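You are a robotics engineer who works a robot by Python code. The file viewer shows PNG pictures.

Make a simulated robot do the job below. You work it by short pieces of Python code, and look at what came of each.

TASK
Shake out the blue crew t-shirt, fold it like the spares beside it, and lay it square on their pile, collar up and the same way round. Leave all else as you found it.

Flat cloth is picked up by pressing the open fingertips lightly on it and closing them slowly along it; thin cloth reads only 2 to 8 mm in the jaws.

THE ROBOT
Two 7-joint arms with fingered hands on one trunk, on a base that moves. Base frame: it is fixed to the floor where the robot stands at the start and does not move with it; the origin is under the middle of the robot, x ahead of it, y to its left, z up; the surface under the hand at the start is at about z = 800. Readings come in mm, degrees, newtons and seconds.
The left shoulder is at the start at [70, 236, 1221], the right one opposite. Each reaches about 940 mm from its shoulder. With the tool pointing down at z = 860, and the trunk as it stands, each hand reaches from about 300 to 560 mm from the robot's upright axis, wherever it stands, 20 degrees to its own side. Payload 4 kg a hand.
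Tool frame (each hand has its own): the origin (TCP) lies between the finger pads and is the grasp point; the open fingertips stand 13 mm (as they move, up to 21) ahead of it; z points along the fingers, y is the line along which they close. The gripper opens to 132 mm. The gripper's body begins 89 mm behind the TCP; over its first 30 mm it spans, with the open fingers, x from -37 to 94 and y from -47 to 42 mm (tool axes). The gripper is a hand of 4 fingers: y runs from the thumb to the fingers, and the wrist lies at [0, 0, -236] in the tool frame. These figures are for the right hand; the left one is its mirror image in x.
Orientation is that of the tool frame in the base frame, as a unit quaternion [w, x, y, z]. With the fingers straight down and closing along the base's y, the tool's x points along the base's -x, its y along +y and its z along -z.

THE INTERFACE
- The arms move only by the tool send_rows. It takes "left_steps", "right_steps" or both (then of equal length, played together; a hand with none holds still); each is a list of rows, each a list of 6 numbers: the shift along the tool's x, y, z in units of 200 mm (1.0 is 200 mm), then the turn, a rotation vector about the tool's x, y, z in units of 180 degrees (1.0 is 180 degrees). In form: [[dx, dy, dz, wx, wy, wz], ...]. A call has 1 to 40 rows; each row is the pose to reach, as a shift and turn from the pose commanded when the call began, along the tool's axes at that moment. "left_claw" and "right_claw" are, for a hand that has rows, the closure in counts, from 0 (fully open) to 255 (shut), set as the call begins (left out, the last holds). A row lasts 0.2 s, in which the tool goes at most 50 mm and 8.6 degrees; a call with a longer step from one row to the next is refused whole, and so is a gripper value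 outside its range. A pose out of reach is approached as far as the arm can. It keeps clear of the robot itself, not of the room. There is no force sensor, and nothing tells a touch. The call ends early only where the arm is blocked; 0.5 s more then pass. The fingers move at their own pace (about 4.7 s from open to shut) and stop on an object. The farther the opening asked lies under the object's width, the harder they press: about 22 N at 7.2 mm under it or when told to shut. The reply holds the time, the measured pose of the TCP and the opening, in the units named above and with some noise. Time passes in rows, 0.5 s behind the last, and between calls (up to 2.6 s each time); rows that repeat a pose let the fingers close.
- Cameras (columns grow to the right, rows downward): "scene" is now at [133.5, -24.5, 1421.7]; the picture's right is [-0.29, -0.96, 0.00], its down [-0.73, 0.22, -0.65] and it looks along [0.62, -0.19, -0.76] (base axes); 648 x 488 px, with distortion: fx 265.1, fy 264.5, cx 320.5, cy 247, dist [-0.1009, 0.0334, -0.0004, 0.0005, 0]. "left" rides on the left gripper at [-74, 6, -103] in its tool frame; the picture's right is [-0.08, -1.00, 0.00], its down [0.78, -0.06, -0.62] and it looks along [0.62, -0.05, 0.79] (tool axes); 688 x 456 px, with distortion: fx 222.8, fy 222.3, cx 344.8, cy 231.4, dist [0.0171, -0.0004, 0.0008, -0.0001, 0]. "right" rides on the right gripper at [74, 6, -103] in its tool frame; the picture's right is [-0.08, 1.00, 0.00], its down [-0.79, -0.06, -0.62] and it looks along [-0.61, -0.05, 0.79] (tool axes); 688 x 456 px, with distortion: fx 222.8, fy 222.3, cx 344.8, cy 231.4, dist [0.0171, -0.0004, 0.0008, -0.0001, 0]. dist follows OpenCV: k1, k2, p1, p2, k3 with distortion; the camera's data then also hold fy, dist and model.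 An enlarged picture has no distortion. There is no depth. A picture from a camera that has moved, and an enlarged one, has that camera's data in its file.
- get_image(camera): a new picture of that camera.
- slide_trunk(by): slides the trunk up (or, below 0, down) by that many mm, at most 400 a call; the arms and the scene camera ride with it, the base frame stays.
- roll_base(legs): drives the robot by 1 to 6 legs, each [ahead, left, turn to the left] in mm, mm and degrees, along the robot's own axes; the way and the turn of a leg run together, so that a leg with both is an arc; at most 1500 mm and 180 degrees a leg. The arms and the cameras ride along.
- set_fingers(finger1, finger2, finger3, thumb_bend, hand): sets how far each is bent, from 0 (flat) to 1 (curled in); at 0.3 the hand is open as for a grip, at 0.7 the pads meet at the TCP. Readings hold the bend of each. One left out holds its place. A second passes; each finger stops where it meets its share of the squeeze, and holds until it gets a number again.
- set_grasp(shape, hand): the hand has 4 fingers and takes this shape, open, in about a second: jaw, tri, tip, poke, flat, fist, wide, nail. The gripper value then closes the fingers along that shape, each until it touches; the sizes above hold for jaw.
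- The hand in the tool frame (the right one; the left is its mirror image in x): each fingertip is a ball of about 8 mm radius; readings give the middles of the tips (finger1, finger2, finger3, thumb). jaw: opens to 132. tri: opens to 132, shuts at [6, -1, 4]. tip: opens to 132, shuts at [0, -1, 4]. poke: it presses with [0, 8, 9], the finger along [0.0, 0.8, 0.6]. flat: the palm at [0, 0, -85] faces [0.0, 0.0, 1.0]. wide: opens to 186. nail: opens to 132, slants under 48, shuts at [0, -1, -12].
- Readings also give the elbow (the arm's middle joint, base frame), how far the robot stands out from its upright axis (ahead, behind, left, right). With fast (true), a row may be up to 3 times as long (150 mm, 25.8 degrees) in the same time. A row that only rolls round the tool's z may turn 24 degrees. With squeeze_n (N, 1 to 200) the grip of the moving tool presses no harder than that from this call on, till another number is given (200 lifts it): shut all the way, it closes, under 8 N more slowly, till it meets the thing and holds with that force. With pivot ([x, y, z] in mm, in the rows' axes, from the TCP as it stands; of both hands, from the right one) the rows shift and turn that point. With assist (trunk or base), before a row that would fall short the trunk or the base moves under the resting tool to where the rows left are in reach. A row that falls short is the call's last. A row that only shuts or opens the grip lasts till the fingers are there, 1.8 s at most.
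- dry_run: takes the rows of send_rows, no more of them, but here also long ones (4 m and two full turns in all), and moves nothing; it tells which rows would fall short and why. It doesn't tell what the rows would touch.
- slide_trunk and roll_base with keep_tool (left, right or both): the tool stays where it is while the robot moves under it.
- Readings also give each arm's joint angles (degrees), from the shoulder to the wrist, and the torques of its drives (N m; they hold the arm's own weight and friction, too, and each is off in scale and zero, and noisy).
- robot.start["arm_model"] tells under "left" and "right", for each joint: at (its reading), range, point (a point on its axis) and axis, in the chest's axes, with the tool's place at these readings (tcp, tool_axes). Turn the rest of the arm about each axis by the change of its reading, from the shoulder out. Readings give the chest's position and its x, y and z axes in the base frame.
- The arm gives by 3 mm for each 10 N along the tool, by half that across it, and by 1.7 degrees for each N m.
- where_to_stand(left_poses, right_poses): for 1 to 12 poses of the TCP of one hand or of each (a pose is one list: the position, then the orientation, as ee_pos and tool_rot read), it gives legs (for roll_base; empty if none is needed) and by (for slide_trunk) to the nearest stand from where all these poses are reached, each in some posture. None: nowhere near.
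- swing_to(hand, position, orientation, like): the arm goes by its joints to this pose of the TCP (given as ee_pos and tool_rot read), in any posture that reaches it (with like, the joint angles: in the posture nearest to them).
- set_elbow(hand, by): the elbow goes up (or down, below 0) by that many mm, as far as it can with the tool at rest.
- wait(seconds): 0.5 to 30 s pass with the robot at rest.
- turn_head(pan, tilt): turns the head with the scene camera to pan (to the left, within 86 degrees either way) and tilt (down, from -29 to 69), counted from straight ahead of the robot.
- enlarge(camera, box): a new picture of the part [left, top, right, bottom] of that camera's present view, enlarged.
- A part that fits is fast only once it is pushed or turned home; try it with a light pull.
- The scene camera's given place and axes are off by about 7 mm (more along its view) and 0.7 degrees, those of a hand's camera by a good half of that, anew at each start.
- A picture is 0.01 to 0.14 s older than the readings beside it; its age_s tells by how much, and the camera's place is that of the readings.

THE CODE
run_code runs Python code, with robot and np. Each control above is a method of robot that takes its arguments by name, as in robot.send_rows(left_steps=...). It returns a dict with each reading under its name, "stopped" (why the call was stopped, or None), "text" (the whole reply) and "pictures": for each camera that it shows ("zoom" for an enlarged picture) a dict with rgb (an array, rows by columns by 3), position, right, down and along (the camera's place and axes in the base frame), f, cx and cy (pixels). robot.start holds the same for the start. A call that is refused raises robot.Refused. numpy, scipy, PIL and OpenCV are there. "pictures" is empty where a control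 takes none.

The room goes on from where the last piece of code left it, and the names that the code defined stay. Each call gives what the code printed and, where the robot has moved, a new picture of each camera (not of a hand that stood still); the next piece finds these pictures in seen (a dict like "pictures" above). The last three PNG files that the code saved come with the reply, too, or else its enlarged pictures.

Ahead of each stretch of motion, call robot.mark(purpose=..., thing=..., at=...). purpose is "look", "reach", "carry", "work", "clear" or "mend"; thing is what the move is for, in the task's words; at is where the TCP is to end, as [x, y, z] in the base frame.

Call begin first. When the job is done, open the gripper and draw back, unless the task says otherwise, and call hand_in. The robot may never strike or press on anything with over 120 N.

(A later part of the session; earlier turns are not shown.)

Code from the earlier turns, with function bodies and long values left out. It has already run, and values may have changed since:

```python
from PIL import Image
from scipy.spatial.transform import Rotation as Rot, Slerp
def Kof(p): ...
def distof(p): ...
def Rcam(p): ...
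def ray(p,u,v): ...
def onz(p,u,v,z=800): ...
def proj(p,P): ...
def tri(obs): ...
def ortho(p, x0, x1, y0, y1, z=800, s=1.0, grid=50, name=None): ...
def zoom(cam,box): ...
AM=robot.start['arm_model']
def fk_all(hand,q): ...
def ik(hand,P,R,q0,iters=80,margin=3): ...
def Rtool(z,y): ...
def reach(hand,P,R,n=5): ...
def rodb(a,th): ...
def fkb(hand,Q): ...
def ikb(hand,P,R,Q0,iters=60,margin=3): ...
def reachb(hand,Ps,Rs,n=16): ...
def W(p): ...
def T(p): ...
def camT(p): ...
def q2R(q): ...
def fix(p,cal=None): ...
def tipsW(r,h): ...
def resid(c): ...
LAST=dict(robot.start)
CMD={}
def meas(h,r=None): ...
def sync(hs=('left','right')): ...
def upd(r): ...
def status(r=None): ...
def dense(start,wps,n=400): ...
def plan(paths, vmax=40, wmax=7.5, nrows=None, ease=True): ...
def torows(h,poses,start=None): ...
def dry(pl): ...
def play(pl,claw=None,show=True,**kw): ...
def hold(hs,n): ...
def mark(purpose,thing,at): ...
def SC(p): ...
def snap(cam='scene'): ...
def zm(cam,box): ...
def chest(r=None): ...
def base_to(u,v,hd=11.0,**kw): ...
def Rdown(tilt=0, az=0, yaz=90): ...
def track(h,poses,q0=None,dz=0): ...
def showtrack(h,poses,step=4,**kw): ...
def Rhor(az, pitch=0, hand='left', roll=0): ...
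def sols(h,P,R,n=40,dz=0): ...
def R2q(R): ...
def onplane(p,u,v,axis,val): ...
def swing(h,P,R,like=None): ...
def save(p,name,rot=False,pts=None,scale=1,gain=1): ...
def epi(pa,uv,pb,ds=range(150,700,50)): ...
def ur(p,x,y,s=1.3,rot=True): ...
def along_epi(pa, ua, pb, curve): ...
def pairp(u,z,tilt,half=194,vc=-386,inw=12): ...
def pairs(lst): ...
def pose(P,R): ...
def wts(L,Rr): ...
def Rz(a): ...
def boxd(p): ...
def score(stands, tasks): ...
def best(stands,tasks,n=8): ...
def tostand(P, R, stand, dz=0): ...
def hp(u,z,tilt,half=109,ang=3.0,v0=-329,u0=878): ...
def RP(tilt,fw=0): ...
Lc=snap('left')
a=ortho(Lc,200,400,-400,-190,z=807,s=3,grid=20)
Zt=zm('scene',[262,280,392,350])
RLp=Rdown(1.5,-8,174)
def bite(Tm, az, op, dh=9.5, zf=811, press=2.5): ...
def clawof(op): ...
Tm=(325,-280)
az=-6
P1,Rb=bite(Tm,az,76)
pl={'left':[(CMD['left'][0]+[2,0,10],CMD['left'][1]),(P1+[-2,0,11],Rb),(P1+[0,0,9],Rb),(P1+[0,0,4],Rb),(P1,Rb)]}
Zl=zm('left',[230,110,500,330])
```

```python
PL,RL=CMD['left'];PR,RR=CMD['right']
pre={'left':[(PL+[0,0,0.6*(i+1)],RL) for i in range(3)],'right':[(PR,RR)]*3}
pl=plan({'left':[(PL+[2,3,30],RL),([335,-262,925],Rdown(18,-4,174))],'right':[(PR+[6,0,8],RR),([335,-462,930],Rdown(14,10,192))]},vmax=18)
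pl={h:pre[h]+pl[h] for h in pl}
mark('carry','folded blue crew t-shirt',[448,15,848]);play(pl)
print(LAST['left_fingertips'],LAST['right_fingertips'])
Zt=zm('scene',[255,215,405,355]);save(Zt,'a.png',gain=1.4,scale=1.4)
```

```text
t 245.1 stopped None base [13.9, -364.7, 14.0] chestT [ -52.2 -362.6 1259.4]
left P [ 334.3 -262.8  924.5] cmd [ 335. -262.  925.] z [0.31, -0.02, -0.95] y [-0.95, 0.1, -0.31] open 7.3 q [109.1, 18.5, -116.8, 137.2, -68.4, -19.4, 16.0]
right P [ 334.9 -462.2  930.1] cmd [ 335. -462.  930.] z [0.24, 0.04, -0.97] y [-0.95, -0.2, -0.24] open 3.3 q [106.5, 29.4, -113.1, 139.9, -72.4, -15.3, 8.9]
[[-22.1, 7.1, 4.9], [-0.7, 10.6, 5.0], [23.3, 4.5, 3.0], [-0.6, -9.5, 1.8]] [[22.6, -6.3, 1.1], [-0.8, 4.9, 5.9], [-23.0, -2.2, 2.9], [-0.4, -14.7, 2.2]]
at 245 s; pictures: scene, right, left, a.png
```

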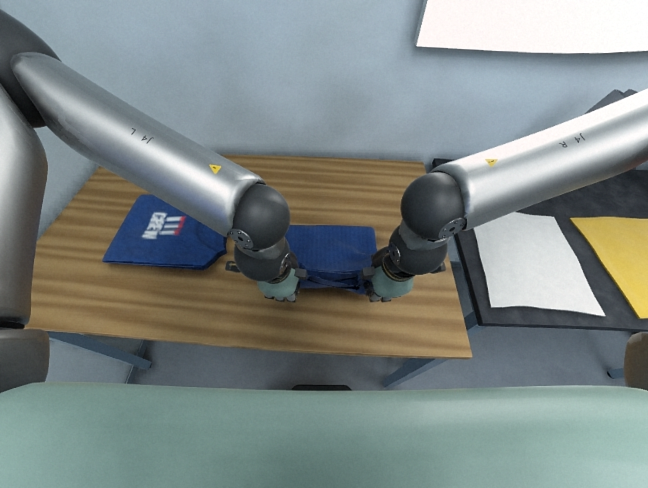

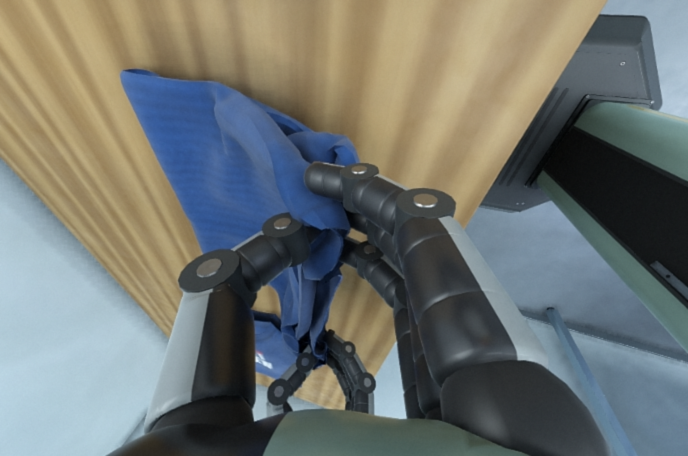

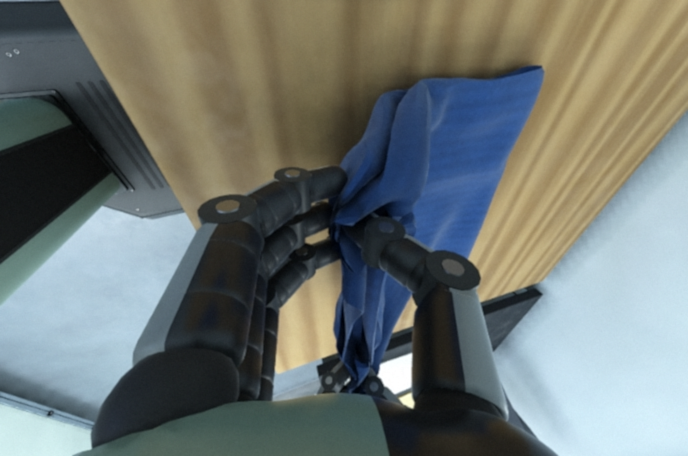

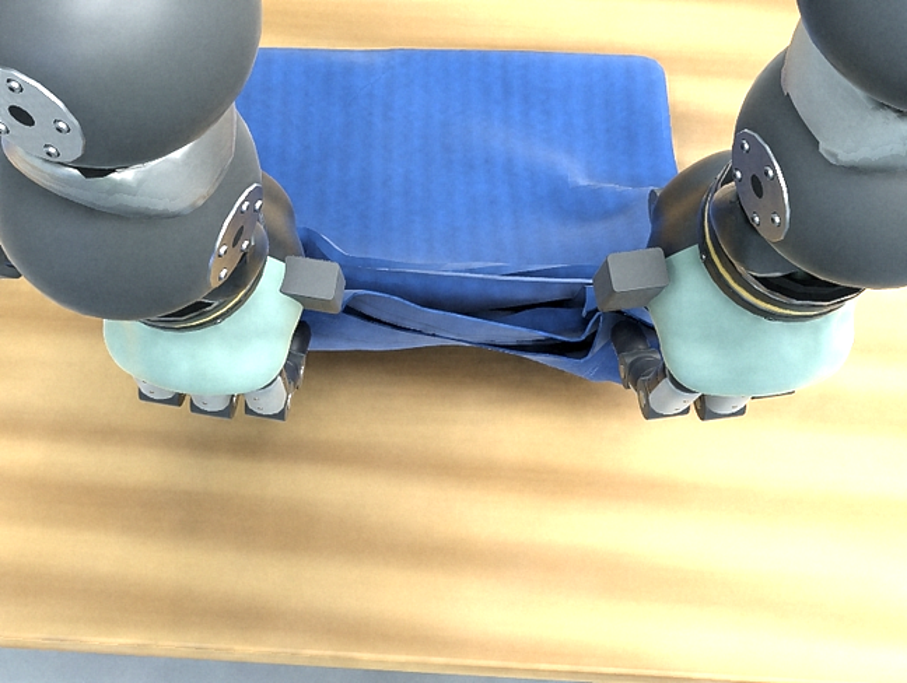

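```python
status()
p=snap('scene'); save(p,'s.png',scale=2)
p=snap('left'); save(p,'l.png')
p=snap('right'); save(p,'r.png')
```

```text
t 245.1 stopped None base [13.9, -364.7, 14.0] chestT [ -52.2 -362.6 1259.4]
left P [ 334.3 -262.8  924.5] cmd [ 335. -262.  925.] z [0.31, -0.02, -0.95] y [-0.95, 0.1, -0.31] open 7.3 q [109.1, 18.5, -116.8, 137.2, -68.4, -19.4, 16.0]
right P [ 334.9 -462.2  930.1] cmd [ 335. -462.  930.] z [0.24, 0.04, -0.97] y [-0.95, -0.2, -0.24] open 3.3 q [106.5, 29.4, -113.1, 139.9, -72.4, -15.3, 8.9]
at 246 s; pictures: s.png, l.png, r.png
```

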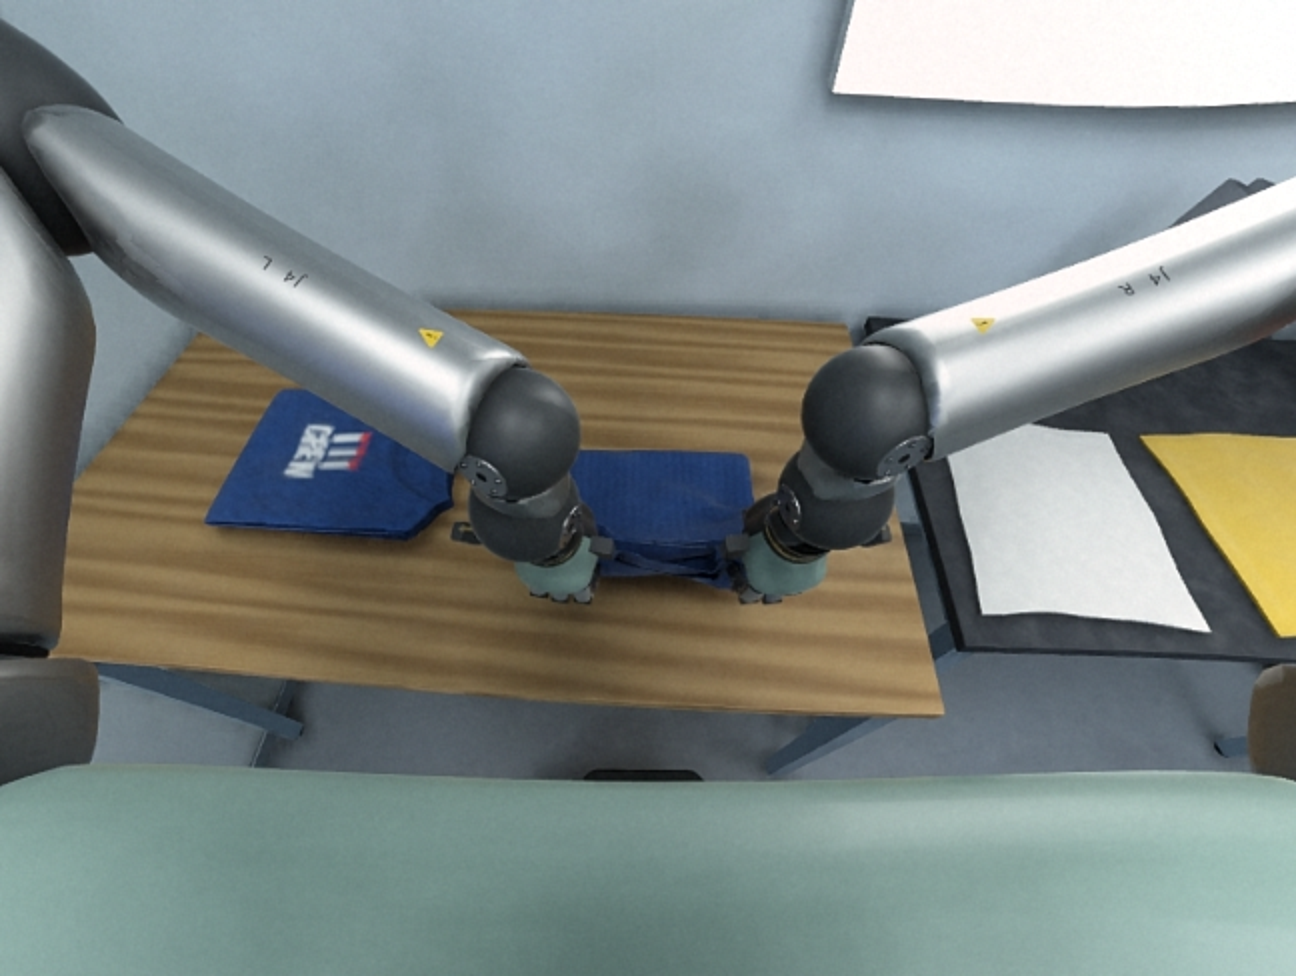

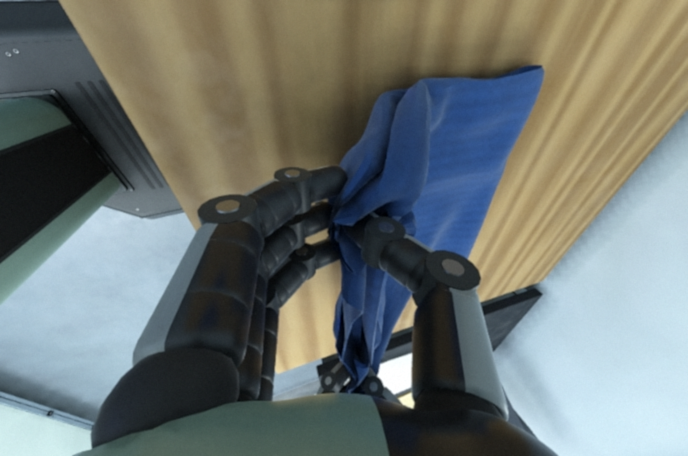

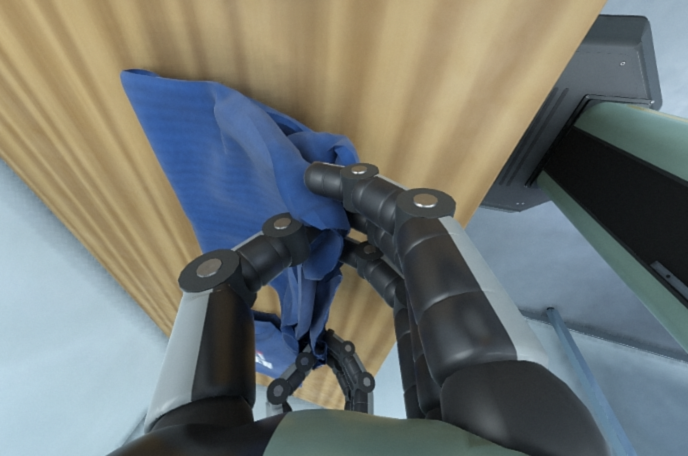

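```python
wp=[dict(left=([405,-258,1035],Rdown(22,-4,174)),right=([405,-458,1040],Rdown(20,8,190))),
    dict(left=([480,-250,1160],Rdown(28,-4,174)),right=([480,-450,1175],Rdown(28,6,186)))]
pl=plan(pairs(wp),vmax=35);print(len(pl['left']));d=dry(pl)
showtrack('left',pl['left']);showtrack('right',pl['right'])
```

```text
10
every row is in reach
left fingertips at the last pose, as now bent (base frame): [[512.0, -132.0, 1154.0], [511.0, -155.0, 1150.0], [519.0, -178.0, 1155.0], [527.0, -154.0, 1163.0]]
right fingertips at the last pose, as now bent (base frame): [[570.0, -370.0, 1178.0], [556.0, -351.0, 1167.0], [555.0, -327.0, 1174.0], [571.0, -346.0, 1180.0]]
0 [ 341.9 -261.7  935.6] [ 110.3   19.7 -116.1  136.2  -68.3  -17.4   13.8] err 0.0 0.0 elbow [ 316.6  -15.6 1363.5]
4 [ 411.2 -257.5 1045. ] [ 122.2   26.1 -108.9  129.8  -70.6   -2.9    3.2] err 0.0 0.0 elbow [ 275.    17.9 1423.8]
8 [ 474.3 -250.8 1150.2] [ 130.5   28.2 -105.4  118.4  -73.3    5.9   -8.6] err 0.0 0.0 elbow [ 243.2   27.2 1461.2]
9 [ 480. -250. 1160.] [ 131.1   28.2 -105.2  117.1  -73.6    6.5   -9.7] err 0.2 0.0 elbow [ 240.8   27.1 1464.1]
max err 0.15913279555730503 0.011183970949415846
0 [ 341.9 -461.7  940.3] [ 107.6   30.4 -112.4  139.2  -72.3  -14.3    7.4] err 0.2 0.0 elbow [ 337.3 -728.2 1343.4]
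4 [ 411.2 -457.5 1050.4] [ 119.9   34.  -104.9  133.1  -76.    -1.1    1.6] err 0.0 0.0 elbow [ 303.7 -748.  1404.7]
8 [ 474.3 -450.8 1164. ] [ 129.2   33.1 -100.4  120.9  -80.1    6.6   -5.4] err 0.0 0.0 elbow [ 277.3 -744.3 1449.8]
9 [ 480. -450. 1175.] [ 130.    32.8 -100.1  119.4  -80.5    7.1   -6.2] err 0.2 0.0 elbow [ 275.1 -742.8 1453.7]
max err 0.2378399149340385 0.016472473566136275
at 246 s; pictures: scene
```

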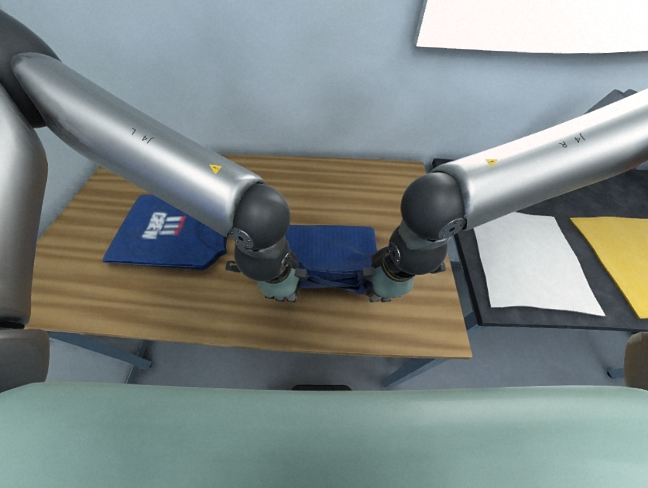

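```python
mark('carry','folded blue crew t-shirt',[480,-250,1160])
play(pl)
p=zm('scene',[200,130,460,330]); save(p,'s.png')
p=snap('left'); save(p,'l.png')
p=snap('right'); save(p,'r.png')
```

```text
t 248.0 stopped None base [13.9, -364.7, 14.0] chestT [ -52.2 -362.3 1258.8]
left P [ 479.9 -250.6 1159.3] cmd [ 480. -250. 1160.] z [0.47, -0.03, -0.88] y [-0.88, 0.1, -0.47] open 6.8 q [134.4, 27.4, -108.5, 118.1, -70.5, 7.7, -8.2]
right P [ 480.3 -450.2 1175. ] cmd [ 480. -450. 1175.] z [0.47, 0.04, -0.88] y [-0.88, -0.09, -0.47] open 3.3 q [139.8, 30.6, -111.5, 120.8, -70.7, 10.9, -3.7]
at 249 s; pictures: scene, right, left, s.png, l.png, r.png
```

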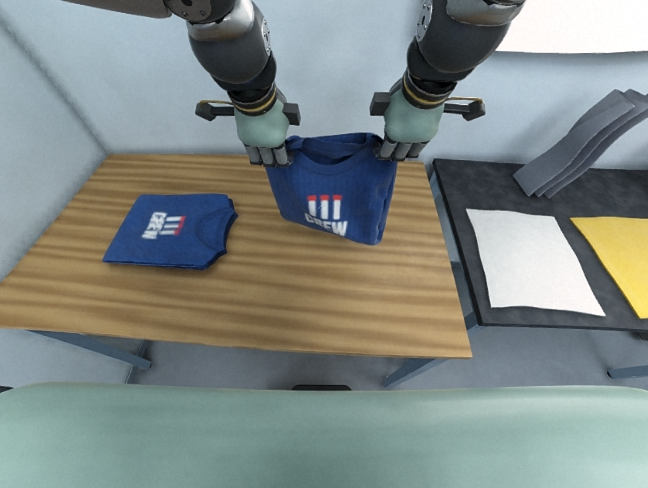

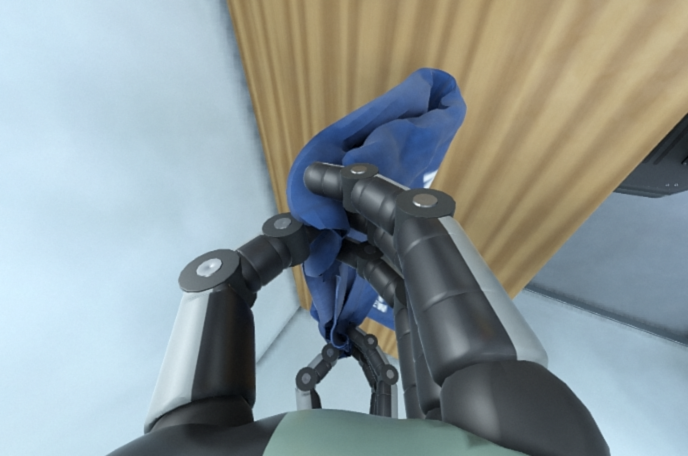

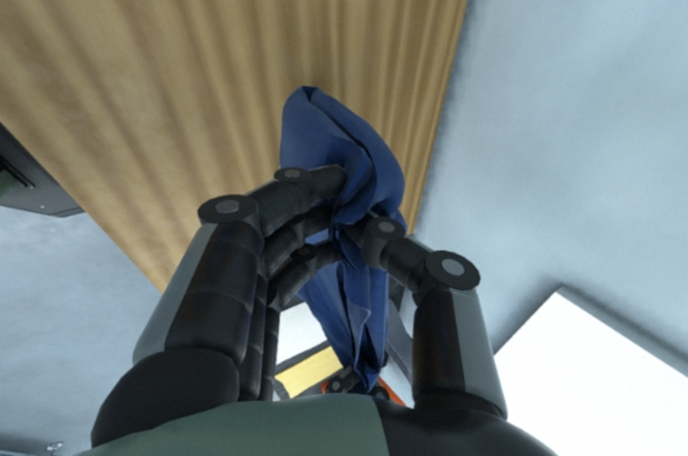

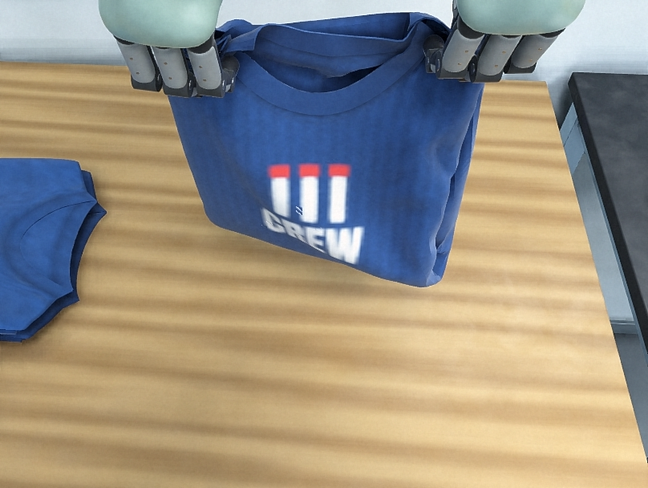

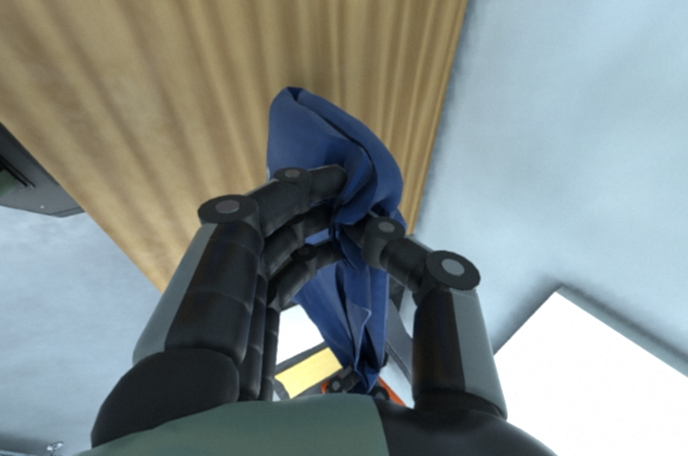

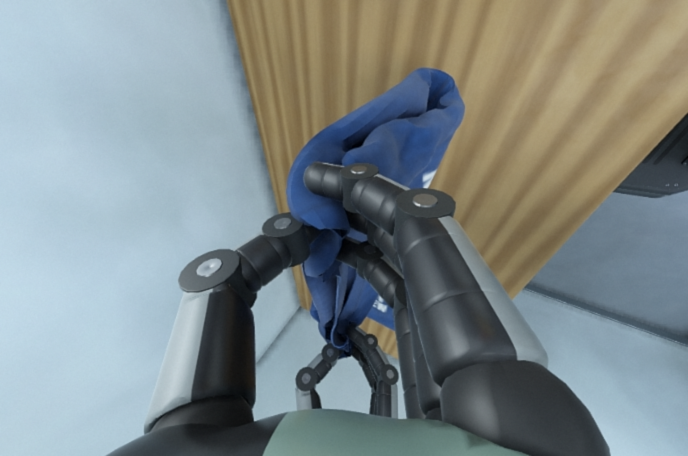

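```python
ps=zm('scene',[250,120,420,250]); save(ps,'s.png',scale=1.5)
pL=zm('left',[230,60,450,260]); save(pL,'l.png',gain=1.6,scale=1.3)
pR=zm('right',[270,40,500,260]); save(pR,'r.png',gain=1.3,scale=1.3)
print(ps['rgb'].shape,pL['rgb'].shape,pR['rgb'].shape)
```

```text
(488, 648, 3) (452, 688, 3) (452, 688, 3)
at 249 s; pictures: s.png, l.png, r.png
```

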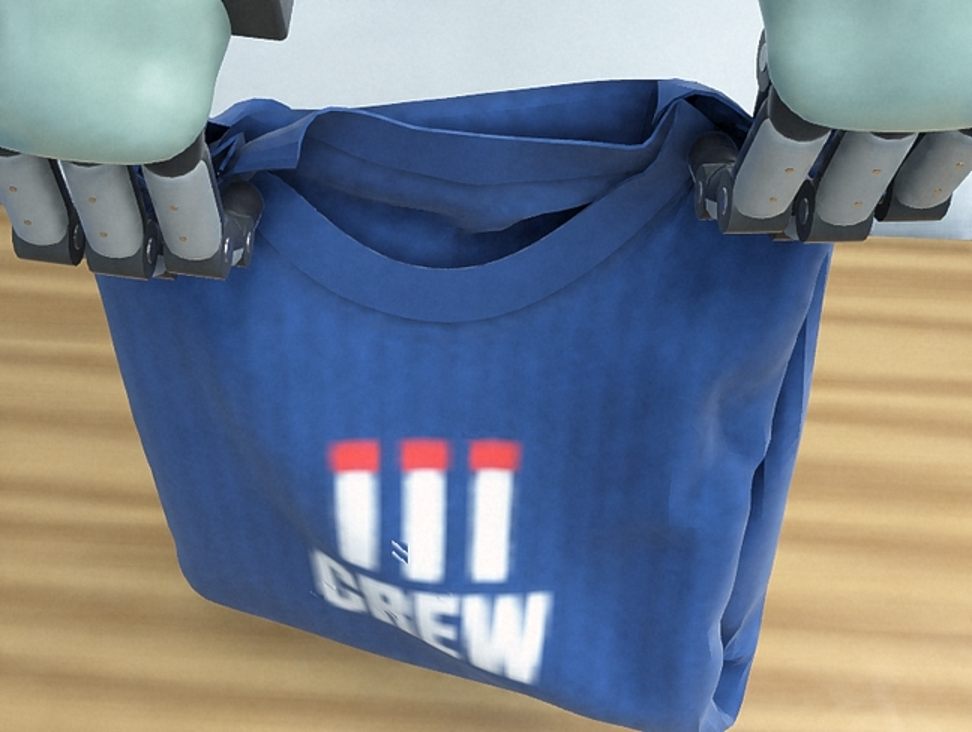

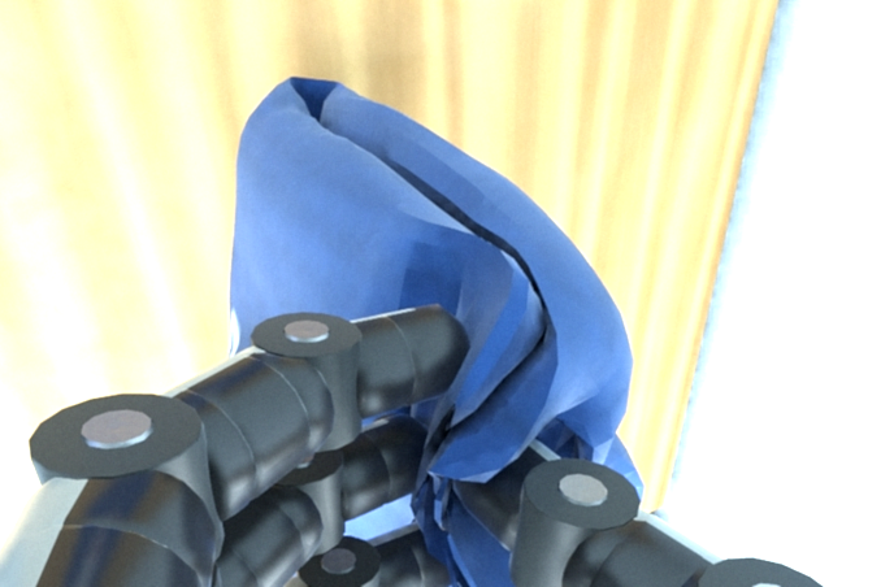

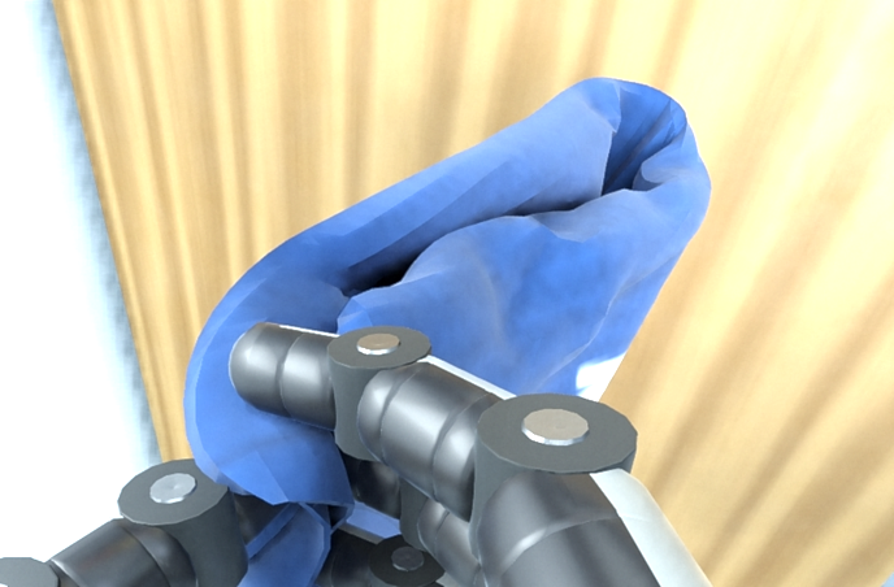

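```python
print('BL',tri([(ps,190/1.5,585/1.5),(pL,312/1.3,78/1.3)]))
print('BR',tri([(ps,728/1.5,732/1.5),(pR,650/1.3,85/1.3)]))
for nm,(a,b) in dict(neckL=(258,175),neckR=(680,100),neckmid=(440,268),red_mid=(425,440),Wbottom=(520,682),edgeL=(97,275),edgeR=(830,245)).items():
    print(nm,[onplane(ps,a/1.5,b/1.5,0,u).round() for u in (470,490,510)])
print(tipsW(LAST,'left'),tipsW(LAST,'right'))
```

```text
BL (array([ 553.1, -218.1,  858.9]), array([1.5, 1.5]))
BR (array([ 469.5, -495.5,  865.2]), array([1.1, 1.1]))
neckL [array([ 470., -286., 1170.]), array([ 490., -283., 1156.]), array([ 510., -280., 1141.])]
neckR [array([ 470., -415., 1201.]), array([ 490., -419., 1189.]), array([ 510., -422., 1176.])]
neckmid [array([ 470., -345., 1136.]), array([ 490., -345., 1120.]), array([ 510., -345., 1105.])]
red_mid [array([ 470., -342., 1056.]), array([ 490., -341., 1035.]), array([ 510., -341., 1015.])]
Wbottom [array([ 470., -390.,  899.]), array([ 490., -392.,  871.]), array([ 510., -394.,  843.])]
edgeL [array([ 470., -227., 1128.]), array([ 490., -221., 1111.]), array([ 510., -215., 1095.])]
edgeR [array([ 470., -472., 1152.]), array([ 490., -478., 1137.]), array([ 510., -484., 1122.])]
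[[ 512.9 -132.6 1152.1]
 [ 511.8 -154.2 1149.9]
 [ 520.2 -177.7 1155.2]
 [ 528.  -153.  1162.2]] [[ 571.3 -369.8 1178.1]
 [ 555.7 -350.  1167.5]
 [ 553.9 -327.3 1173.4]
 [ 570.7 -345.9 1179.9]]
at 249 s; pictures: none, as the robot has not moved
```

```python
pp=zm('scene',[90,165,260,295])
ortho(pp,380,730,-100,360,z=822,s=2,name='o.png');
```

```text
at 249 s; pictures: o.png
```

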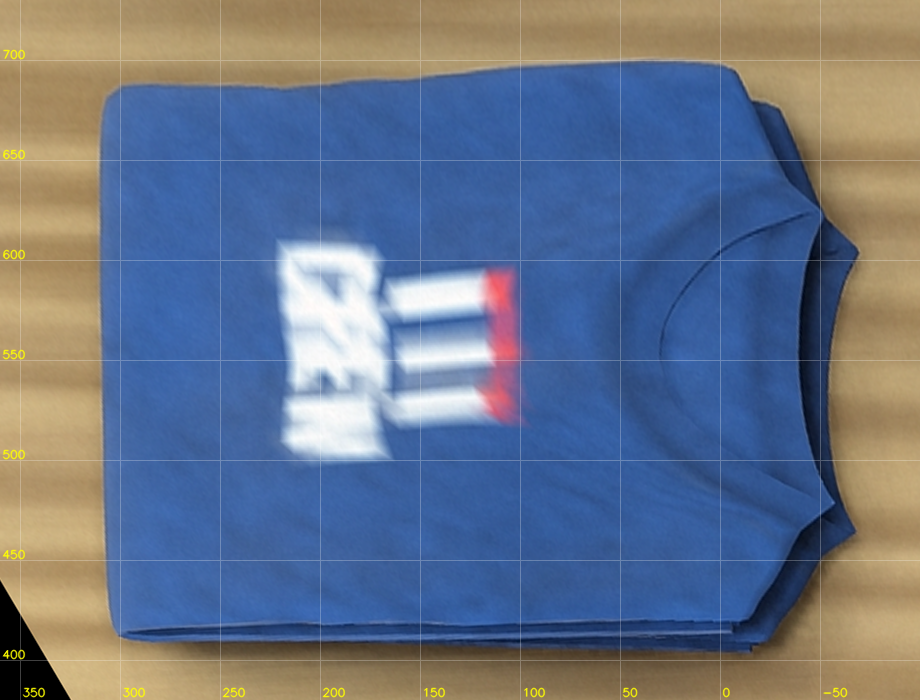

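```python
print(AM['left']['range'],AM['right']['range'])
import itertools,time
stands=[(u,v,h,t) for u in (55,) for v in (-320,-270,-220,-170,-120,-70) for h in (-20,-10,0,10) for t in (-40,40)]
def bestopt(stands,h,P,opts):
    res=[]
    for o in opts:
        sc,det=score(stands,{h:[(P,RP(*o))]});res.append(sc)
    res=np.array(res);return res.max(0),[opts[i] for i in res.argmax(0)]
t0=time.time()
cols=[]
for h,P,opts in [('left',[655,280,1140],[(t,f) for t in (20,40,55) for f in (15,30)]),('right',[452,260,1150],[(t,f) for t in (30,45,60) for f in (0,20)]),
                 ('left',[655,25,850],[(40,f) for f in (0,15,30)]),('right',[452,0,850],[(40,f) for f in (-10,0,15)])]:
    cols.append(bestopt(stands,h,P,opts))
print(time.time()-t0)
tot=np.min([c[0] for c in cols],0)
for i in np.argsort(-tot)[:14]: print(stands[i],[(round(c[0][i]),c[1][i]) for c in cols])
```

```text
[[-66.0, 170.0], [-23.0, 147.0], [-147.0, 147.0], [2.0, 144.0], [-84.0, 84.0], [-115.0, 115.0], [-172.0, 172.0]] [[-66.0, 170.0], [-23.0, 147.0], [-147.0, 147.0], [2.0, 144.0], [-84.0, 84.0], [-115.0, 115.0], [-172.0, 172.0]]
2.4017245769500732
(55, -220, 10, 40) [(99, (20, 15)), (99, (60, 0)), (99, (40, 30)), (99, (40, -10))]
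(55, -220, 10, -40) [(99, (20, 15)), (99, (60, 0)), (99, (40, 15)), (99, (40, -10))]
(55, -170, 10, 40) [(99, (20, 15)), (99, (45, 0)), (97, (40, 30)), (99, (40, -10))]
(55, -120, 10, 40) [(99, (20, 15)), (99, (30, 0)), (78, (40, 30)), (99, (40, -10))]
(55, -70, 10, 40) [(99, (20, 15)), (99, (30, 0)), (55, (40, 30)), (99, (40, -10))]
(55, -320, -20, 40) [(99, (20, 15)), (-99, (30, 0)), (99, (40, 30)), (-99, (40, -10))]
(55, -320, 0, -40) [(99, (20, 30)), (-99, (30, 0)), (99, (40, 15)), (99, (40, -10))]
(55, -320, -20, -40) [(99, (20, 15)), (-99, (30, 0)), (-99, (40, 0)), (-99, (40, -10))]
(55, -270, -20, -40) [(99, (20, 15)), (-99, (30, 0)), (-99, (40, 0)), (-99, (40, -10))]
(55, -270, -20, 40) [(99, (20, 15)), (-99, (30, 0)), (99, (40, 30)), (82, (40, 15))]
(55, -270, -10, -40) [(99, (20, 15)), (-99, (30, 0)), (-99, (40, 0)), (99, (40, -10))]
(55, -270, -10, 40) [(99, (20, 15)), (-99, (30, 0)), (99, (40, 30)), (99, (40, 0))]
(55, -270, 0, -40) [(99, (20, 30)), (-99, (30, 0)), (-99, (40, 0)), (99, (40, -10))]
(55, -320, 0, 40) [(99, (20, 15)), (-99, (30, 0)), (99, (40, 15)), (99, (40, 0))]
at 249 s; pictures: none, as the robot has not moved
```

```python
def RQ(tilt,fw=0,yaw=0):
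    # fingers tilted toward +v by tilt, then swung toward +u by fw about the closing line, then yawed
    R=Rdown(tilt,90,90);a=Rot.from_rotvec(R[:,1]*np.radians(fw)).as_matrix()
    if (a@R)[0,2]*fw<0: a=a.T
    return Rz(yaw)@a@R
stands=[(u,v,h,t) for u in (55,) for v in (-260,-230,-200,-170,-140) for h in (0,8,16,24) for t in (0,40,90)]
def mindev(stands,h,P,opts,thr=25):
    out=[None]*len(stands)
    for o in opts:
        sc,_=score(stands,{h:[(P,RQ(*o))]})
        for i in range(len(stands)):
            if out[i] is None and sc[i]>thr: out[i]=o
    return out
cols=[mindev(stands,'left',[655,280,1140],[(25,f) for f in (0,10,20,30,40)]),
      mindev(stands,'right',[452,260,1150],[(t,0) for t in (20,30,40,50,60)]),
      mindev(stands,'left',[655,25,850],[(42,f) for f in (0,5,10,15,20,30)]),
      mindev(stands,'right',[452,0,850],[(42,f) for f in (0,-5,-10,-15,-20)]),
      mindev(stands,'left',[655,-70,870],[(35,f) for f in (0,5,10,15,20,30)]),
      mindev(stands,'right',[452,-90,870],[(35,f) for f in (0,-5,-10,-15,-20)])]
for i,s in enumerate(stands):
    if all(c[i] is not None for c in cols): print(s,[c[i] for c in cols])
```

```text
(55, -260, 16, 0) [(25, 10), (50, 0), (42, 15), (42, 0), (35, 20), (35, 0)]
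(55, -260, 16, 40) [(25, 10), (50, 0), (42, 5), (42, 0), (35, 10), (35, 0)]
(55, -260, 16, 90) [(25, 10), (50, 0), (42, 10), (42, 0), (35, 10), (35, 0)]
(55, -260, 24, 0) [(25, 20), (40, 0), (42, 10), (42, 0), (35, 10), (35, 0)]
(55, -260, 24, 40) [(25, 10), (40, 0), (42, 10), (42, 0), (35, 10), (35, 0)]
(55, -260, 24, 90) [(25, 10), (40, 0), (42, 15), (42, 0), (35, 15), (35, 0)]
(55, -230, 8, 0) [(25, 10), (60, 0), (42, 15), (42, 0), (35, 15), (35, 0)]
(55, -230, 8, 40) [(25, 10), (60, 0), (42, 10), (42, 0), (35, 15), (35, 0)]
(55, -230, 8, 90) [(25, 10), (60, 0), (42, 0), (42, 0), (35, 5), (35, 0)]
(55, -230, 16, 0) [(25, 10), (40, 0), (42, 15), (42, 0), (35, 20), (35, 0)]
(55, -230, 16, 40) [(25, 10), (40, 0), (42, 5), (42, 0), (35, 10), (35, 0)]
(55, -230, 16, 90) [(25, 10), (40, 0), (42, 10), (42, 0), (35, 10), (35, 0)]
(55, -230, 24, 0) [(25, 20), (30, 0), (42, 10), (42, 0), (35, 15), (35, 0)]
(55, -230, 24, 40) [(25, 10), (30, 0), (42, 15), (42, 0), (35, 15), (35, 0)]
(55, -230, 24, 90) [(25, 10), (30, 0), (42, 20), (42, 0), (35, 20), (35, 0)]
(55, -200, 8, 0) [(25, 10), (50, 0), (42, 15), (42, 0), (35, 30), (35, 0)]
(55, -200, 8, 40) [(25, 10), (50, 0), (42, 15), (42, 0), (35, 20), (35, 0)]
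(55, -200, 8, 90) [(25, 10), (50, 0), (42, 5), (42, 0), (35, 5), (35, 0)]
(55, -200, 16, 0) [(25, 10), (40, 0), (42, 20), (42, 0), (35, 30), (35, 0)]
(55, -200, 16, 40) [(25, 10), (40, 0), (42, 5), (42, 0), (35, 10), (35, 0)]
(55, -200, 16, 90) [(25, 10), (40, 0), (42, 10), (42, 0), (35, 15), (35, 0)]
(55, -200, 24, 0) [(25, 10), (30, 0), (42, 10), (42, 0), (35, 20), (35, 0)]
(55, -200, 24, 40) [(25, 10), (30, 0), (42, 15), (42, 0), (35, 20), (35, 0)]
(55, -200, 24, 90) [(25, 0), (30, 0), (42, 20), (42, 0), (35, 30), (35, 0)]
(55, -170, 0, 0) [(25, 20), (60, 0), (42, 20), (42, 0), (35, 10), (35, 0)]
(55, -170, 0, 40) [(25, 20), (60, 0), (42, 20), (42, 0), (35, 15), (35, 0)]
(55, -170, 0, 90) [(25, 10), (60, 0), (42, 15), (42, 0), (35, 15), (35, 0)]
(55, -170, 8, 0) [(25, 10), (40, 0), (42, 20), (42, 0), (35, 30), (35, 0)]
(55, -170, 8, 40) [(25, 10), (40, 0), (42, 20), (42, 0), (35, 30), (35, 0)]
(55, -170, 8, 90) [(25, 10), (40, 0), (42, 5), (42, 0), (35, 10), (35, 0)]
(55, -170, 16, 0) [(25, 10), (30, 0), (42, 20), (42, 0), (35, 30), (35, 0)]
(55, -170, 16, 40) [(25, 10), (30, 0), (42, 10), (42, 0), (35, 15), (35, 0)]
(55, -170, 16, 90) [(25, 10), (30, 0), (42, 15), (42, 0), (35, 20), (35, 0)]
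(55, -170, 24, 0) [(25, 10), (20, 0), (42, 15), (42, 0), (35, 30), (35, 0)]
(55, -170, 24, 40) [(25, 10), (20, 0), (42, 15), (42, 0), (35, 30), (35, 0)]
(55, -170, 24, 90) [(25, 10), (20, 0), (42, 30), (42, 0), (35, 30), (35, 0)]
(55, -140, 0, 0) [(25, 20), (50, 0), (42, 30), (42, 0), (35, 30), (35, 0)]
(55, -140, 0, 40) [(25, 20), (50, 0), (42, 30), (42, 0), (35, 30), (35, 0)]
(55, -140, 0, 90) [(25, 10), (50, 0), (42, 15), (42, 0), (35, 20), (35, 0)]
(55, -140, 8, 40) [(25, 10), (40, 0), (42, 20), (42, 0), (35, 30), (35, 0)]
(55, -140, 8, 90) [(25, 10), (40, 0), (42, 10), (42, 0), (35, 15), (35, 0)]
(55, -140, 16, 0) [(25, 10), (30, 0), (42, 20), (42, 0), (35, 20), (35, 0)]
(55, -140, 16, 40) [(25, 10), (30, 0), (42, 10), (42, 0), (35, 20), (35, 0)]
(55, -140, 16, 90) [(25, 10), (20, 0), (42, 20), (42, 0), (35, 30), (35, 0)]
(55, -140, 24, 0) [(25, 10), (20, 0), (42, 15), (42, 0), (35, 30), (35, 0)]
(55, -140, 24, 40) [(25, 10), (20, 0), (42, 20), (42, 0), (35, 30), (35, 0)]
at 249 s; pictures: none, as the robot has not moved
```

```python
print(robot.start['stands out'])
def fakecam(h,P,R):
    p=dict(snap(h));P0,R0=meas(h);D=R@R0.T
    p['position']=np.array(P)+D@(np.array(p['position'])-P0)
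    for k in ('right','down','along'): p[k]=D@np.array(p[k])
    return p
fl=fakecam('left',[334.3,-262.8,924.5],Rdown(18,-4,174));fr=fakecam('right',[334.9,-462.2,930.1],Rdown(14,10,192))
print(tri([(fl,105,178),(fr,575,128)]),tri([(fl,72,124),(fr,540,172)]),tri([(fl,48,95),(fr,585,102)]))
for z in (300,500,700,800):
    print(z,onz(fl,0,290,z).round(),onz(fl,0,150,z).round(),onz(fr,688,420,z).round(),onz(fr,688,280,z).round())
ST=(55,-215,16)
from scipy.spatial.transform import Slerp
def pairpose(c,yaw,sp,dz,RL,RR):
    d=Rz(yaw)@np.array([0,sp/2,0]);c=np.array(c,float)
    return dict(left=(c+d-[0,0,dz/2],RL),right=(c-d+[0,0,dz/2],RR))
def slerp(R0,R1,s): return Slerp([0,1],Rot.from_matrix([R0,R1]))(s).as_matrix()
```

```text
[500.0, 290.0, 460.0, 540.0]
(array([-122.5, -440.7,  295.8]), array([9., 9.])) (array([-125. , -314.8,  275.7]), array([3.4, 3.4])) (array([ -976.4,  -402.3, -1218.7]), array([25.6, 25.6]))
300 [-552. -732.  300.] [-266. -352.  300.] [-1455.   712.   300.] [-694.  -87.  300.]
500 [-314. -581.  500.] [-108. -306.  500.] [-968.  368.  500.] [-416. -211.  500.]
700 [ -77. -429.  700.] [  50. -260.  700.] [-481.   25.  700.] [-137. -335.  700.]
800 [  41. -354.  800.] [ 129. -237.  800.] [-237. -147.  800.] [   2. -398.  800.]
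at 249 s; pictures: none, as the robot has not moved
```

```python
stands=[(u,v,h,t) for u in (55,85,115) for v in (-240,-210,-180) for h in (10,16,22) for t in (40,)]
cols=[mindev(stands,'left',[660,280,1150],[(30,f) for f in (0,5,10,20,30,40)]),
      mindev(stands,'right',[460,275,1165],[(t,0) for t in (20,25,30,35,40,50,60)]),
      mindev(stands,'left',[655,25,850],[(42,f) for f in (0,5,10,15,20,30)]),
      mindev(stands,'right',[452,0,850],[(42,f) for f in (0,-5,-10,-15,-20)]),
      mindev(stands,'left',[655,-70,870],[(35,f) for f in (0,5,10,15,20,30)]),
      mindev(stands,'right',[452,-90,870],[(35,f) for f in (0,-5,-10,-15,-20)])]
for i,s in enumerate(stands):
    if all(c[i] is not None for c in cols): print(s,[c[i] for c in cols])
```

```text
(55, -240, 10, 40) [(30, 10), (60, 0), (42, 10), (42, 0), (35, 15), (35, 0)]
(55, -240, 16, 40) [(30, 10), (50, 0), (42, 5), (42, 0), (35, 10), (35, 0)]
(55, -240, 22, 40) [(30, 10), (40, 0), (42, 10), (42, 0), (35, 10), (35, 0)]
(55, -210, 10, 40) [(30, 10), (50, 0), (42, 15), (42, 0), (35, 20), (35, 0)]
(55, -210, 16, 40) [(30, 10), (40, 0), (42, 5), (42, 0), (35, 10), (35, 0)]
(55, -210, 22, 40) [(30, 0), (30, 0), (42, 10), (42, 0), (35, 15), (35, 0)]
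(55, -180, 10, 40) [(30, 10), (50, 0), (42, 15), (42, 0), (35, 20), (35, 0)]
(55, -180, 16, 40) [(30, 10), (35, 0), (42, 10), (42, 0), (35, 10), (35, 0)]
(55, -180, 22, 40) [(30, 10), (25, 0), (42, 15), (42, 0), (35, 20), (35, 0)]
(85, -240, 10, 40) [(30, 10), (60, 0), (42, 10), (42, 0), (35, 15), (35, 0)]
(85, -240, 16, 40) [(30, 5), (50, 0), (42, 15), (42, 0), (35, 20), (35, 0)]
(85, -240, 22, 40) [(30, 5), (40, 0), (42, 5), (42, 0), (35, 15), (35, 0)]
(85, -210, 10, 40) [(30, 10), (50, 0), (42, 15), (42, 0), (35, 30), (35, 0)]
(85, -210, 16, 40) [(30, 5), (40, 0), (42, 15), (42, 0), (35, 20), (35, 0)]
(85, -210, 22, 40) [(30, 5), (30, 0), (42, 5), (42, 0), (35, 15), (35, 0)]
(85, -180, 10, 40) [(30, 10), (50, 0), (42, 20), (42, 0), (35, 30), (35, 0)]
(85, -180, 16, 40) [(30, 5), (35, 0), (42, 20), (42, 0), (35, 20), (35, 0)]
(85, -180, 22, 40) [(30, 5), (25, 0), (42, 5), (42, 0), (35, 15), (35, 0)]
(115, -240, 10, 40) [(30, 10), (60, 0), (42, 10), (42, 0), (35, 10), (35, 0)]
(115, -240, 16, 40) [(30, 5), (50, 0), (42, 10), (42, 0), (35, 30), (35, 0)]
(115, -240, 22, 40) [(30, 5), (40, 0), (42, 15), (42, 0), (35, 20), (35, 0)]
(115, -210, 10, 40) [(30, 10), (50, 0), (42, 15), (42, 0), (35, 30), (35, 0)]
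(115, -210, 16, 40) [(30, 5), (40, 0), (42, 20), (42, 0), (35, 30), (35, 0)]
(115, -210, 22, 40) [(30, 5), (35, 0), (42, 15), (42, 0), (35, 20), (35, 0)]
(115, -180, 16, 40) [(30, 5), (35, 0), (42, 30), (42, 0), (35, 30), (35, 0)]
(115, -180, 22, 40) [(30, 5), (25, 0), (42, 20), (42, 0), (35, 30), (35, 0)]
at 249 s; pictures: none, as the robot has not moved
```

```python
ST=(60,-205,18)
def fromstand(P,R,stand):
    C,RC=chest();hd=LAST['robot x, y, heading'][2]-11;Rn=Rz(hd);Rs=Rz(stand[2])
    loc=Rn.T@(np.array(P,float)-[C[0],C[1],0]);return Rs@loc+[stand[0],stand[1],0],Rs@Rn.T@R
def turnpath(S,E,n=6,bulge=0):
    # S,E: dict hand->(P,R); pair turns about its middle
    out=[]
    c0=(np.array(S['left'][0])+S['right'][0])/2;c1=(np.array(E['left'][0])+E['right'][0])/2
    d0=np.array(S['left'][0])-S['right'][0];d1=np.array(E['left'][0],float)-E['right'][0]
    y0=np.degrees(np.arctan2(d0[1],d0[0]))-90;y1=np.degrees(np.arctan2(d1[1],d1[0]))-90
    for s in np.arange(1,n+1)/n:
        yaw=y0+(y1-y0)*s;sp=np.hypot(*d0[:2])*(1-s)+np.hypot(*d1[:2])*s;dz=-(d0[2]*(1-s)+d1[2]*s)
        Rr={h:Rz(yaw)@slerp(Rz(-y0)@S[h][1],Rz(-y1)@E[h][1],s) for h in S}
        out.append(pairpose(c0+(c1-c0)*s+[0,0,bulge*np.sin(np.pi*s)],yaw,sp,dz,Rr['left'],Rr['right']))
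    return out
S={h:fromstand(*CMD[h],ST) for h in CMD};print({h:S[h][0] for h in S})
E=dict(left=(np.array([659,275,1178.]),RQ(32,8)),right=(np.array([461,275,1195.]),RQ(36,0)))
wp=turnpath(S,E,bulge=10)
wp+=[dict(left=([657,270,1130],RQ(33,8)),right=([459,268,1145],RQ(37))),
     dict(left=([655,150,1030],RQ(38,8)),right=([455,140,1035],RQ(40))),
     dict(left=([653,60,915],RQ(42,8)),right=([452,40,915],RQ(42))),
     dict(left=([652,25,850],RQ(42,8)),right=([450,0,850],RQ(42))),
     dict(left=([652,-70,870],RQ(36,12)),right=([450,-90,870],RQ(36)))]
wpn=[{h:tostand(*w[h],ST) for h in w} for w in wp]
pl=plan(pairs(wpn));print(len(pl['left']))
showtrack('left',pl['left'],3);showtrack('right',pl['right'],3)
d=dry({h:pl[h][:40] for h in pl})
```

```text
{'left': array([ 545. ,   41.2, 1160. ]), 'right': array([ 596.8, -152. , 1175. ])}
33
0 [ 485.5 -243.4 1161.1] [ 133.9   28.5 -109.3  115.7  -69.8    9.3  -13.7] err 0.0 0.0 elbow [ 231.4   28.9 1472.9]
3 [ 526.6 -196.8 1168.7] [ 133.    29.6 -115.1   98.6  -69.5   23.6  -47.9] err 0.0 0.0 elbow [ 234.    36.3 1464.6]
6 [ 567.2 -156.2 1175.4] [ 132.4   18.5 -126.7   75.3  -73.7   39.9  -83. ] err 0.0 0.0 elbow [ 258.6  -22.6 1472.4]
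9 [ 601.7 -123.4 1179.4] [ 127.7    2.4 -144.    50.5  -81.    54.8 -119.4] err 1.6 0.4 elbow [ 292.3 -111.6 1451.5]
12 [ 627.9  -96.1 1180.6] [ 126.8    1.7 -144.    51.1  -81.    45.1 -136.2] err 13.2 3.8 elbow [ 295.5 -115.8 1446.8]
15 [ 644.7  -70.3 1179.8] [ 125.5    0.6 -144.    50.5  -81.    34.6 -152.6] err 6.6 2.2 elbow [ 300.  -122.2 1439.7]
18 [ 649.   -55.8 1149.4] [ 125.8    4.3 -141.5   62.3  -76.1   20.8 -154.3] err 0.0 0.0 elbow [ 297.5 -100.8 1442.3]
21 [ 629.3 -118.6 1069.8] [ 119.9   -0.9 -138.4   69.4  -76.2   13.4 -140.4] err 0.0 0.0 elbow [ 315.3 -132.3 1411.2]
24 [ 606.1 -202.1  996.9] [ 111.3  -12.8 -138.    65.2  -78.8   11.2 -130.6] err 0.0 0.0 elbow [ 326.2 -203.3 1358.2]
27 [ 587.9 -264.2  906.3] [  97.8  -20.  -136.6   55.8  -81.     3.  -127.1] err 7.9 2.2 elbow [ 327.8 -244.9 1279.3]
30 [ 568.1 -333.7  852.9] [  89.3  -20.  -126.9   53.4  -81.    -9.1 -125.9] err 18.5 5.3 elbow [ 326.4 -248.4 1236.3]
32 [ 554.6 -385.1  870. ] [  91.7  -20.  -121.6   58.2  -81.   -10.4 -122.9] err 25.3 7.2 elbow [ 326.5 -249.9 1251.6]
max err 25.315432977479407 7.170001611606633
0 [ 477.6 -443.1 1176.1] [ 139.3   28.7 -111.3  118.9  -71.2   12.5   -1.8] err 0.2 0.0 elbow [ 250.5 -722.5 1493.3]
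3 [ 460.9 -385.2 1184.1] [ 137.4   14.2 -108.6  103.4  -77.4   27.1   13.1] err 0.0 0.0 elbow [ 269.8 -636.6 1505.4]
6 [ 446.2 -314.5 1191.1] [ 134.5    2.3 -107.6   85.5  -81.    40.4   25.8] err 0.1 0.0 elbow [ 280.6 -563.8 1496.4]
9 [ 438.  -235.9 1195.5] [ 130.2   -5.9 -105.3   70.1  -80.9   47.8   41.9] err 0.0 0.0 elbow [ 289.6 -513.4 1473.9]
12 [ 437.1 -151.9 1197. ] [123.4  -9.9 -96.8  61.4 -77.1  42.7  64.3] err 0.0 0.0 elbow [ 305.  -488.1 1441.1]
15 [ 447.3  -61.3 1196.5] [116.7 -14.  -88.3  57.4 -69.4  28.2  87.6] err 0.0 0.0 elbow [ 314.2 -463.1 1407.5]
18 [ 457.5   -5.5 1165.4] [108.9 -15.4 -85.4  61.9 -61.1  10.2 103.6] err 0.0 0.0 elbow [ 327.9 -454.9 1367.4]
21 [ 435.3  -73.5 1078.7] [ 97.8   0.1 -87.4  88.7 -55.8  -4.2 107.8] err 0.0 0.0 elbow [ 368.6 -544.4 1307.4]
24 [ 409.2 -162.8  999.8] [ 88.8  16.2 -92.1 108.7 -49.  -14.6 104.6] err 0.0 0.0 elbow [ 371.9 -642.1 1250.6]
27 [ 388.3 -232.1  906.2] [ 78.1  28.6 -99.6 116.  -36.5 -21.9  90. ] err 0.0 0.0 elbow [ 345.3 -716.  1188.2]
30 [ 366.5 -304.9  852.9] [  74.1   38.6 -104.9  120.4  -32.   -22.9   81. ] err 0.0 0.0 elbow [ 313.6 -771.3 1171.8]
32 [ 354.3 -352.2  870. ] [  77.8   45.6 -105.2  126.8  -36.8  -21.4   83.2] err 0.0 0.0 elbow [ 295.2 -806.3 1195. ]
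max err 0.24815029727415286 0.015893501051763414
left hand would fall short: row 11, 12, 13, 14, 15, 16, 29, 30, 31, 32, 33 (row 11: joint 3, 5 at its end (1 is at the shoulder); short by 8.0 mm and 3.0 degrees; another posture of the arm reaches the last pose; with assist the robot looks for a place from which the rows are in reach)
right hand would fall short: row 11, 12 (row 11: the arm would meet the other arm; short by 26.0 mm and 7.0 degrees; another posture of the arm reaches the last pose; with assist the robot looks for a place from which the rows are in reach)
left fingertips at the last pose, as now bent (base frame): [[642.0, -269.0, 875.0], [620.0, -261.0, 872.0], [597.0, -264.0, 865.0], [618.0, -279.0, 864.0]]
right fingertips at the last pose, as now bent (base frame): [[392.0, -282.0, 865.0], [416.0, -271.0, 868.0], [438.0, -280.0, 866.0], [414.0, -289.0, 860.0]]
at 249 s; pictures: scene
```

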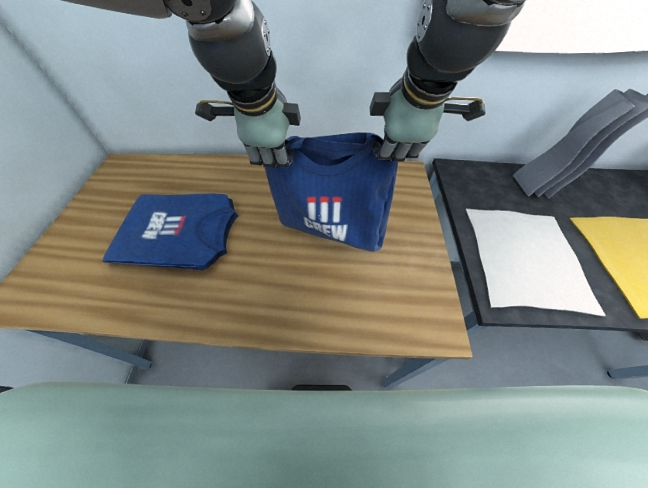

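```python
def trial(ST,l0,r0,l1,r1,v0=275,verbose=False):
    S={h:fromstand(*CMD[h],ST) for h in CMD}
    E=dict(left=(np.array([659,v0,1178.]),RQ(*l0)),right=(np.array([461,v0,1195.]),RQ(*r0)))
    wp=turnpath(S,E,bulge=5)
    mix=lambda a,b,s:RQ(*(np.array(a)*(1-s)+np.array(b)*s))
    wp+=[dict(left=([657,v0-5,1130],mix(l0,l1,.05)),right=([459,v0-7,1145],mix(r0,r1,.05))),
     dict(left=([655,150,1030],mix(l0,l1,.45)),right=([455,140,1035],mix(r0,r1,.45))),
     dict(left=([653,60,915],mix(l0,l1,.8)),right=([452,40,915],mix(r0,r1,.8))),
     dict(left=([652,20,850],RQ(*l1)),right=([450,0,850],RQ(*r1))),
     dict(left=([652,-70,850],RQ(l1[0]-8,*l1[1:])),right=([450,-90,850],RQ(*r1)))]
    pl=plan(pairs([{h:tostand(*w[h],ST) for h in w} for w in wp]),vmax=42)
    r=robot.dry_run(**{h+'_steps':torows(h,p[:40]) for h,p in pl.items()})
    txt=[l[:150] for l in r['text'].split('\n') if 'fingertips' not in l]
    print(ST,l0,r0,l1,r1,len(pl['left']),txt)
    if verbose: showtrack('left',pl['left'],4);showtrack('right',pl['right'],4)
trial((60,-205,18),(25,22),(38,5),(22,12),(30,0))
trial((60,-240,18),(25,22),(45,5),(28,12),(35,0))
trial((60,-170,10),(25,25),(42,10),(18,12),(30,0))
trial((60,-120,5),(28,28),(40,15),(14,8),(25,0))
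trial((55,-65,0),(30,30),(35,20),(8,3),(20,0))
trial((60,-270,22),(25,22),(45,5),(32,14),(35,0))
```

```text
(60, -205, 18) (25, 22) (38, 5) (22, 12) (30, 0) 32 ['left hand would fall short: row 16 (row 16: the arm would meet the other arm; short by 6.0 mm and 4.0 degrees; another posture of the arm reaches the ', 'right hand would fall short: row 14, 15 (row 14: the arm would meet the other arm; short by 29.0 mm and 7.0 degrees; another posture of the arm reache']
(60, -240, 18) (25, 22) (45, 5) (28, 12) (35, 0) 33 ['every row is in reach']
(60, -170, 10) (25, 25) (42, 10) (18, 12) (30, 0) 32 ['every row is in reach']
(60, -120, 5) (28, 28) (40, 15) (14, 8) (25, 0) 31 ['every row is in reach']
(55, -65, 0) (30, 30) (35, 20) (8, 3) (20, 0) 30 ['every row is in reach']
(60, -270, 22) (25, 22) (45, 5) (32, 14) (35, 0) 33 ['left hand would fall short: row 13 (row 13: the arm would meet the other arm; short by 7.0 mm and 3.0 degrees; another posture of the arm reaches the ', 'right hand would fall short: row 15, 16, 17, 18, 19 (row 15: the arm would meet the other arm; short by 26.0 mm and 6.0 degrees; another posture of th']
at 249 s; pictures: scene
```

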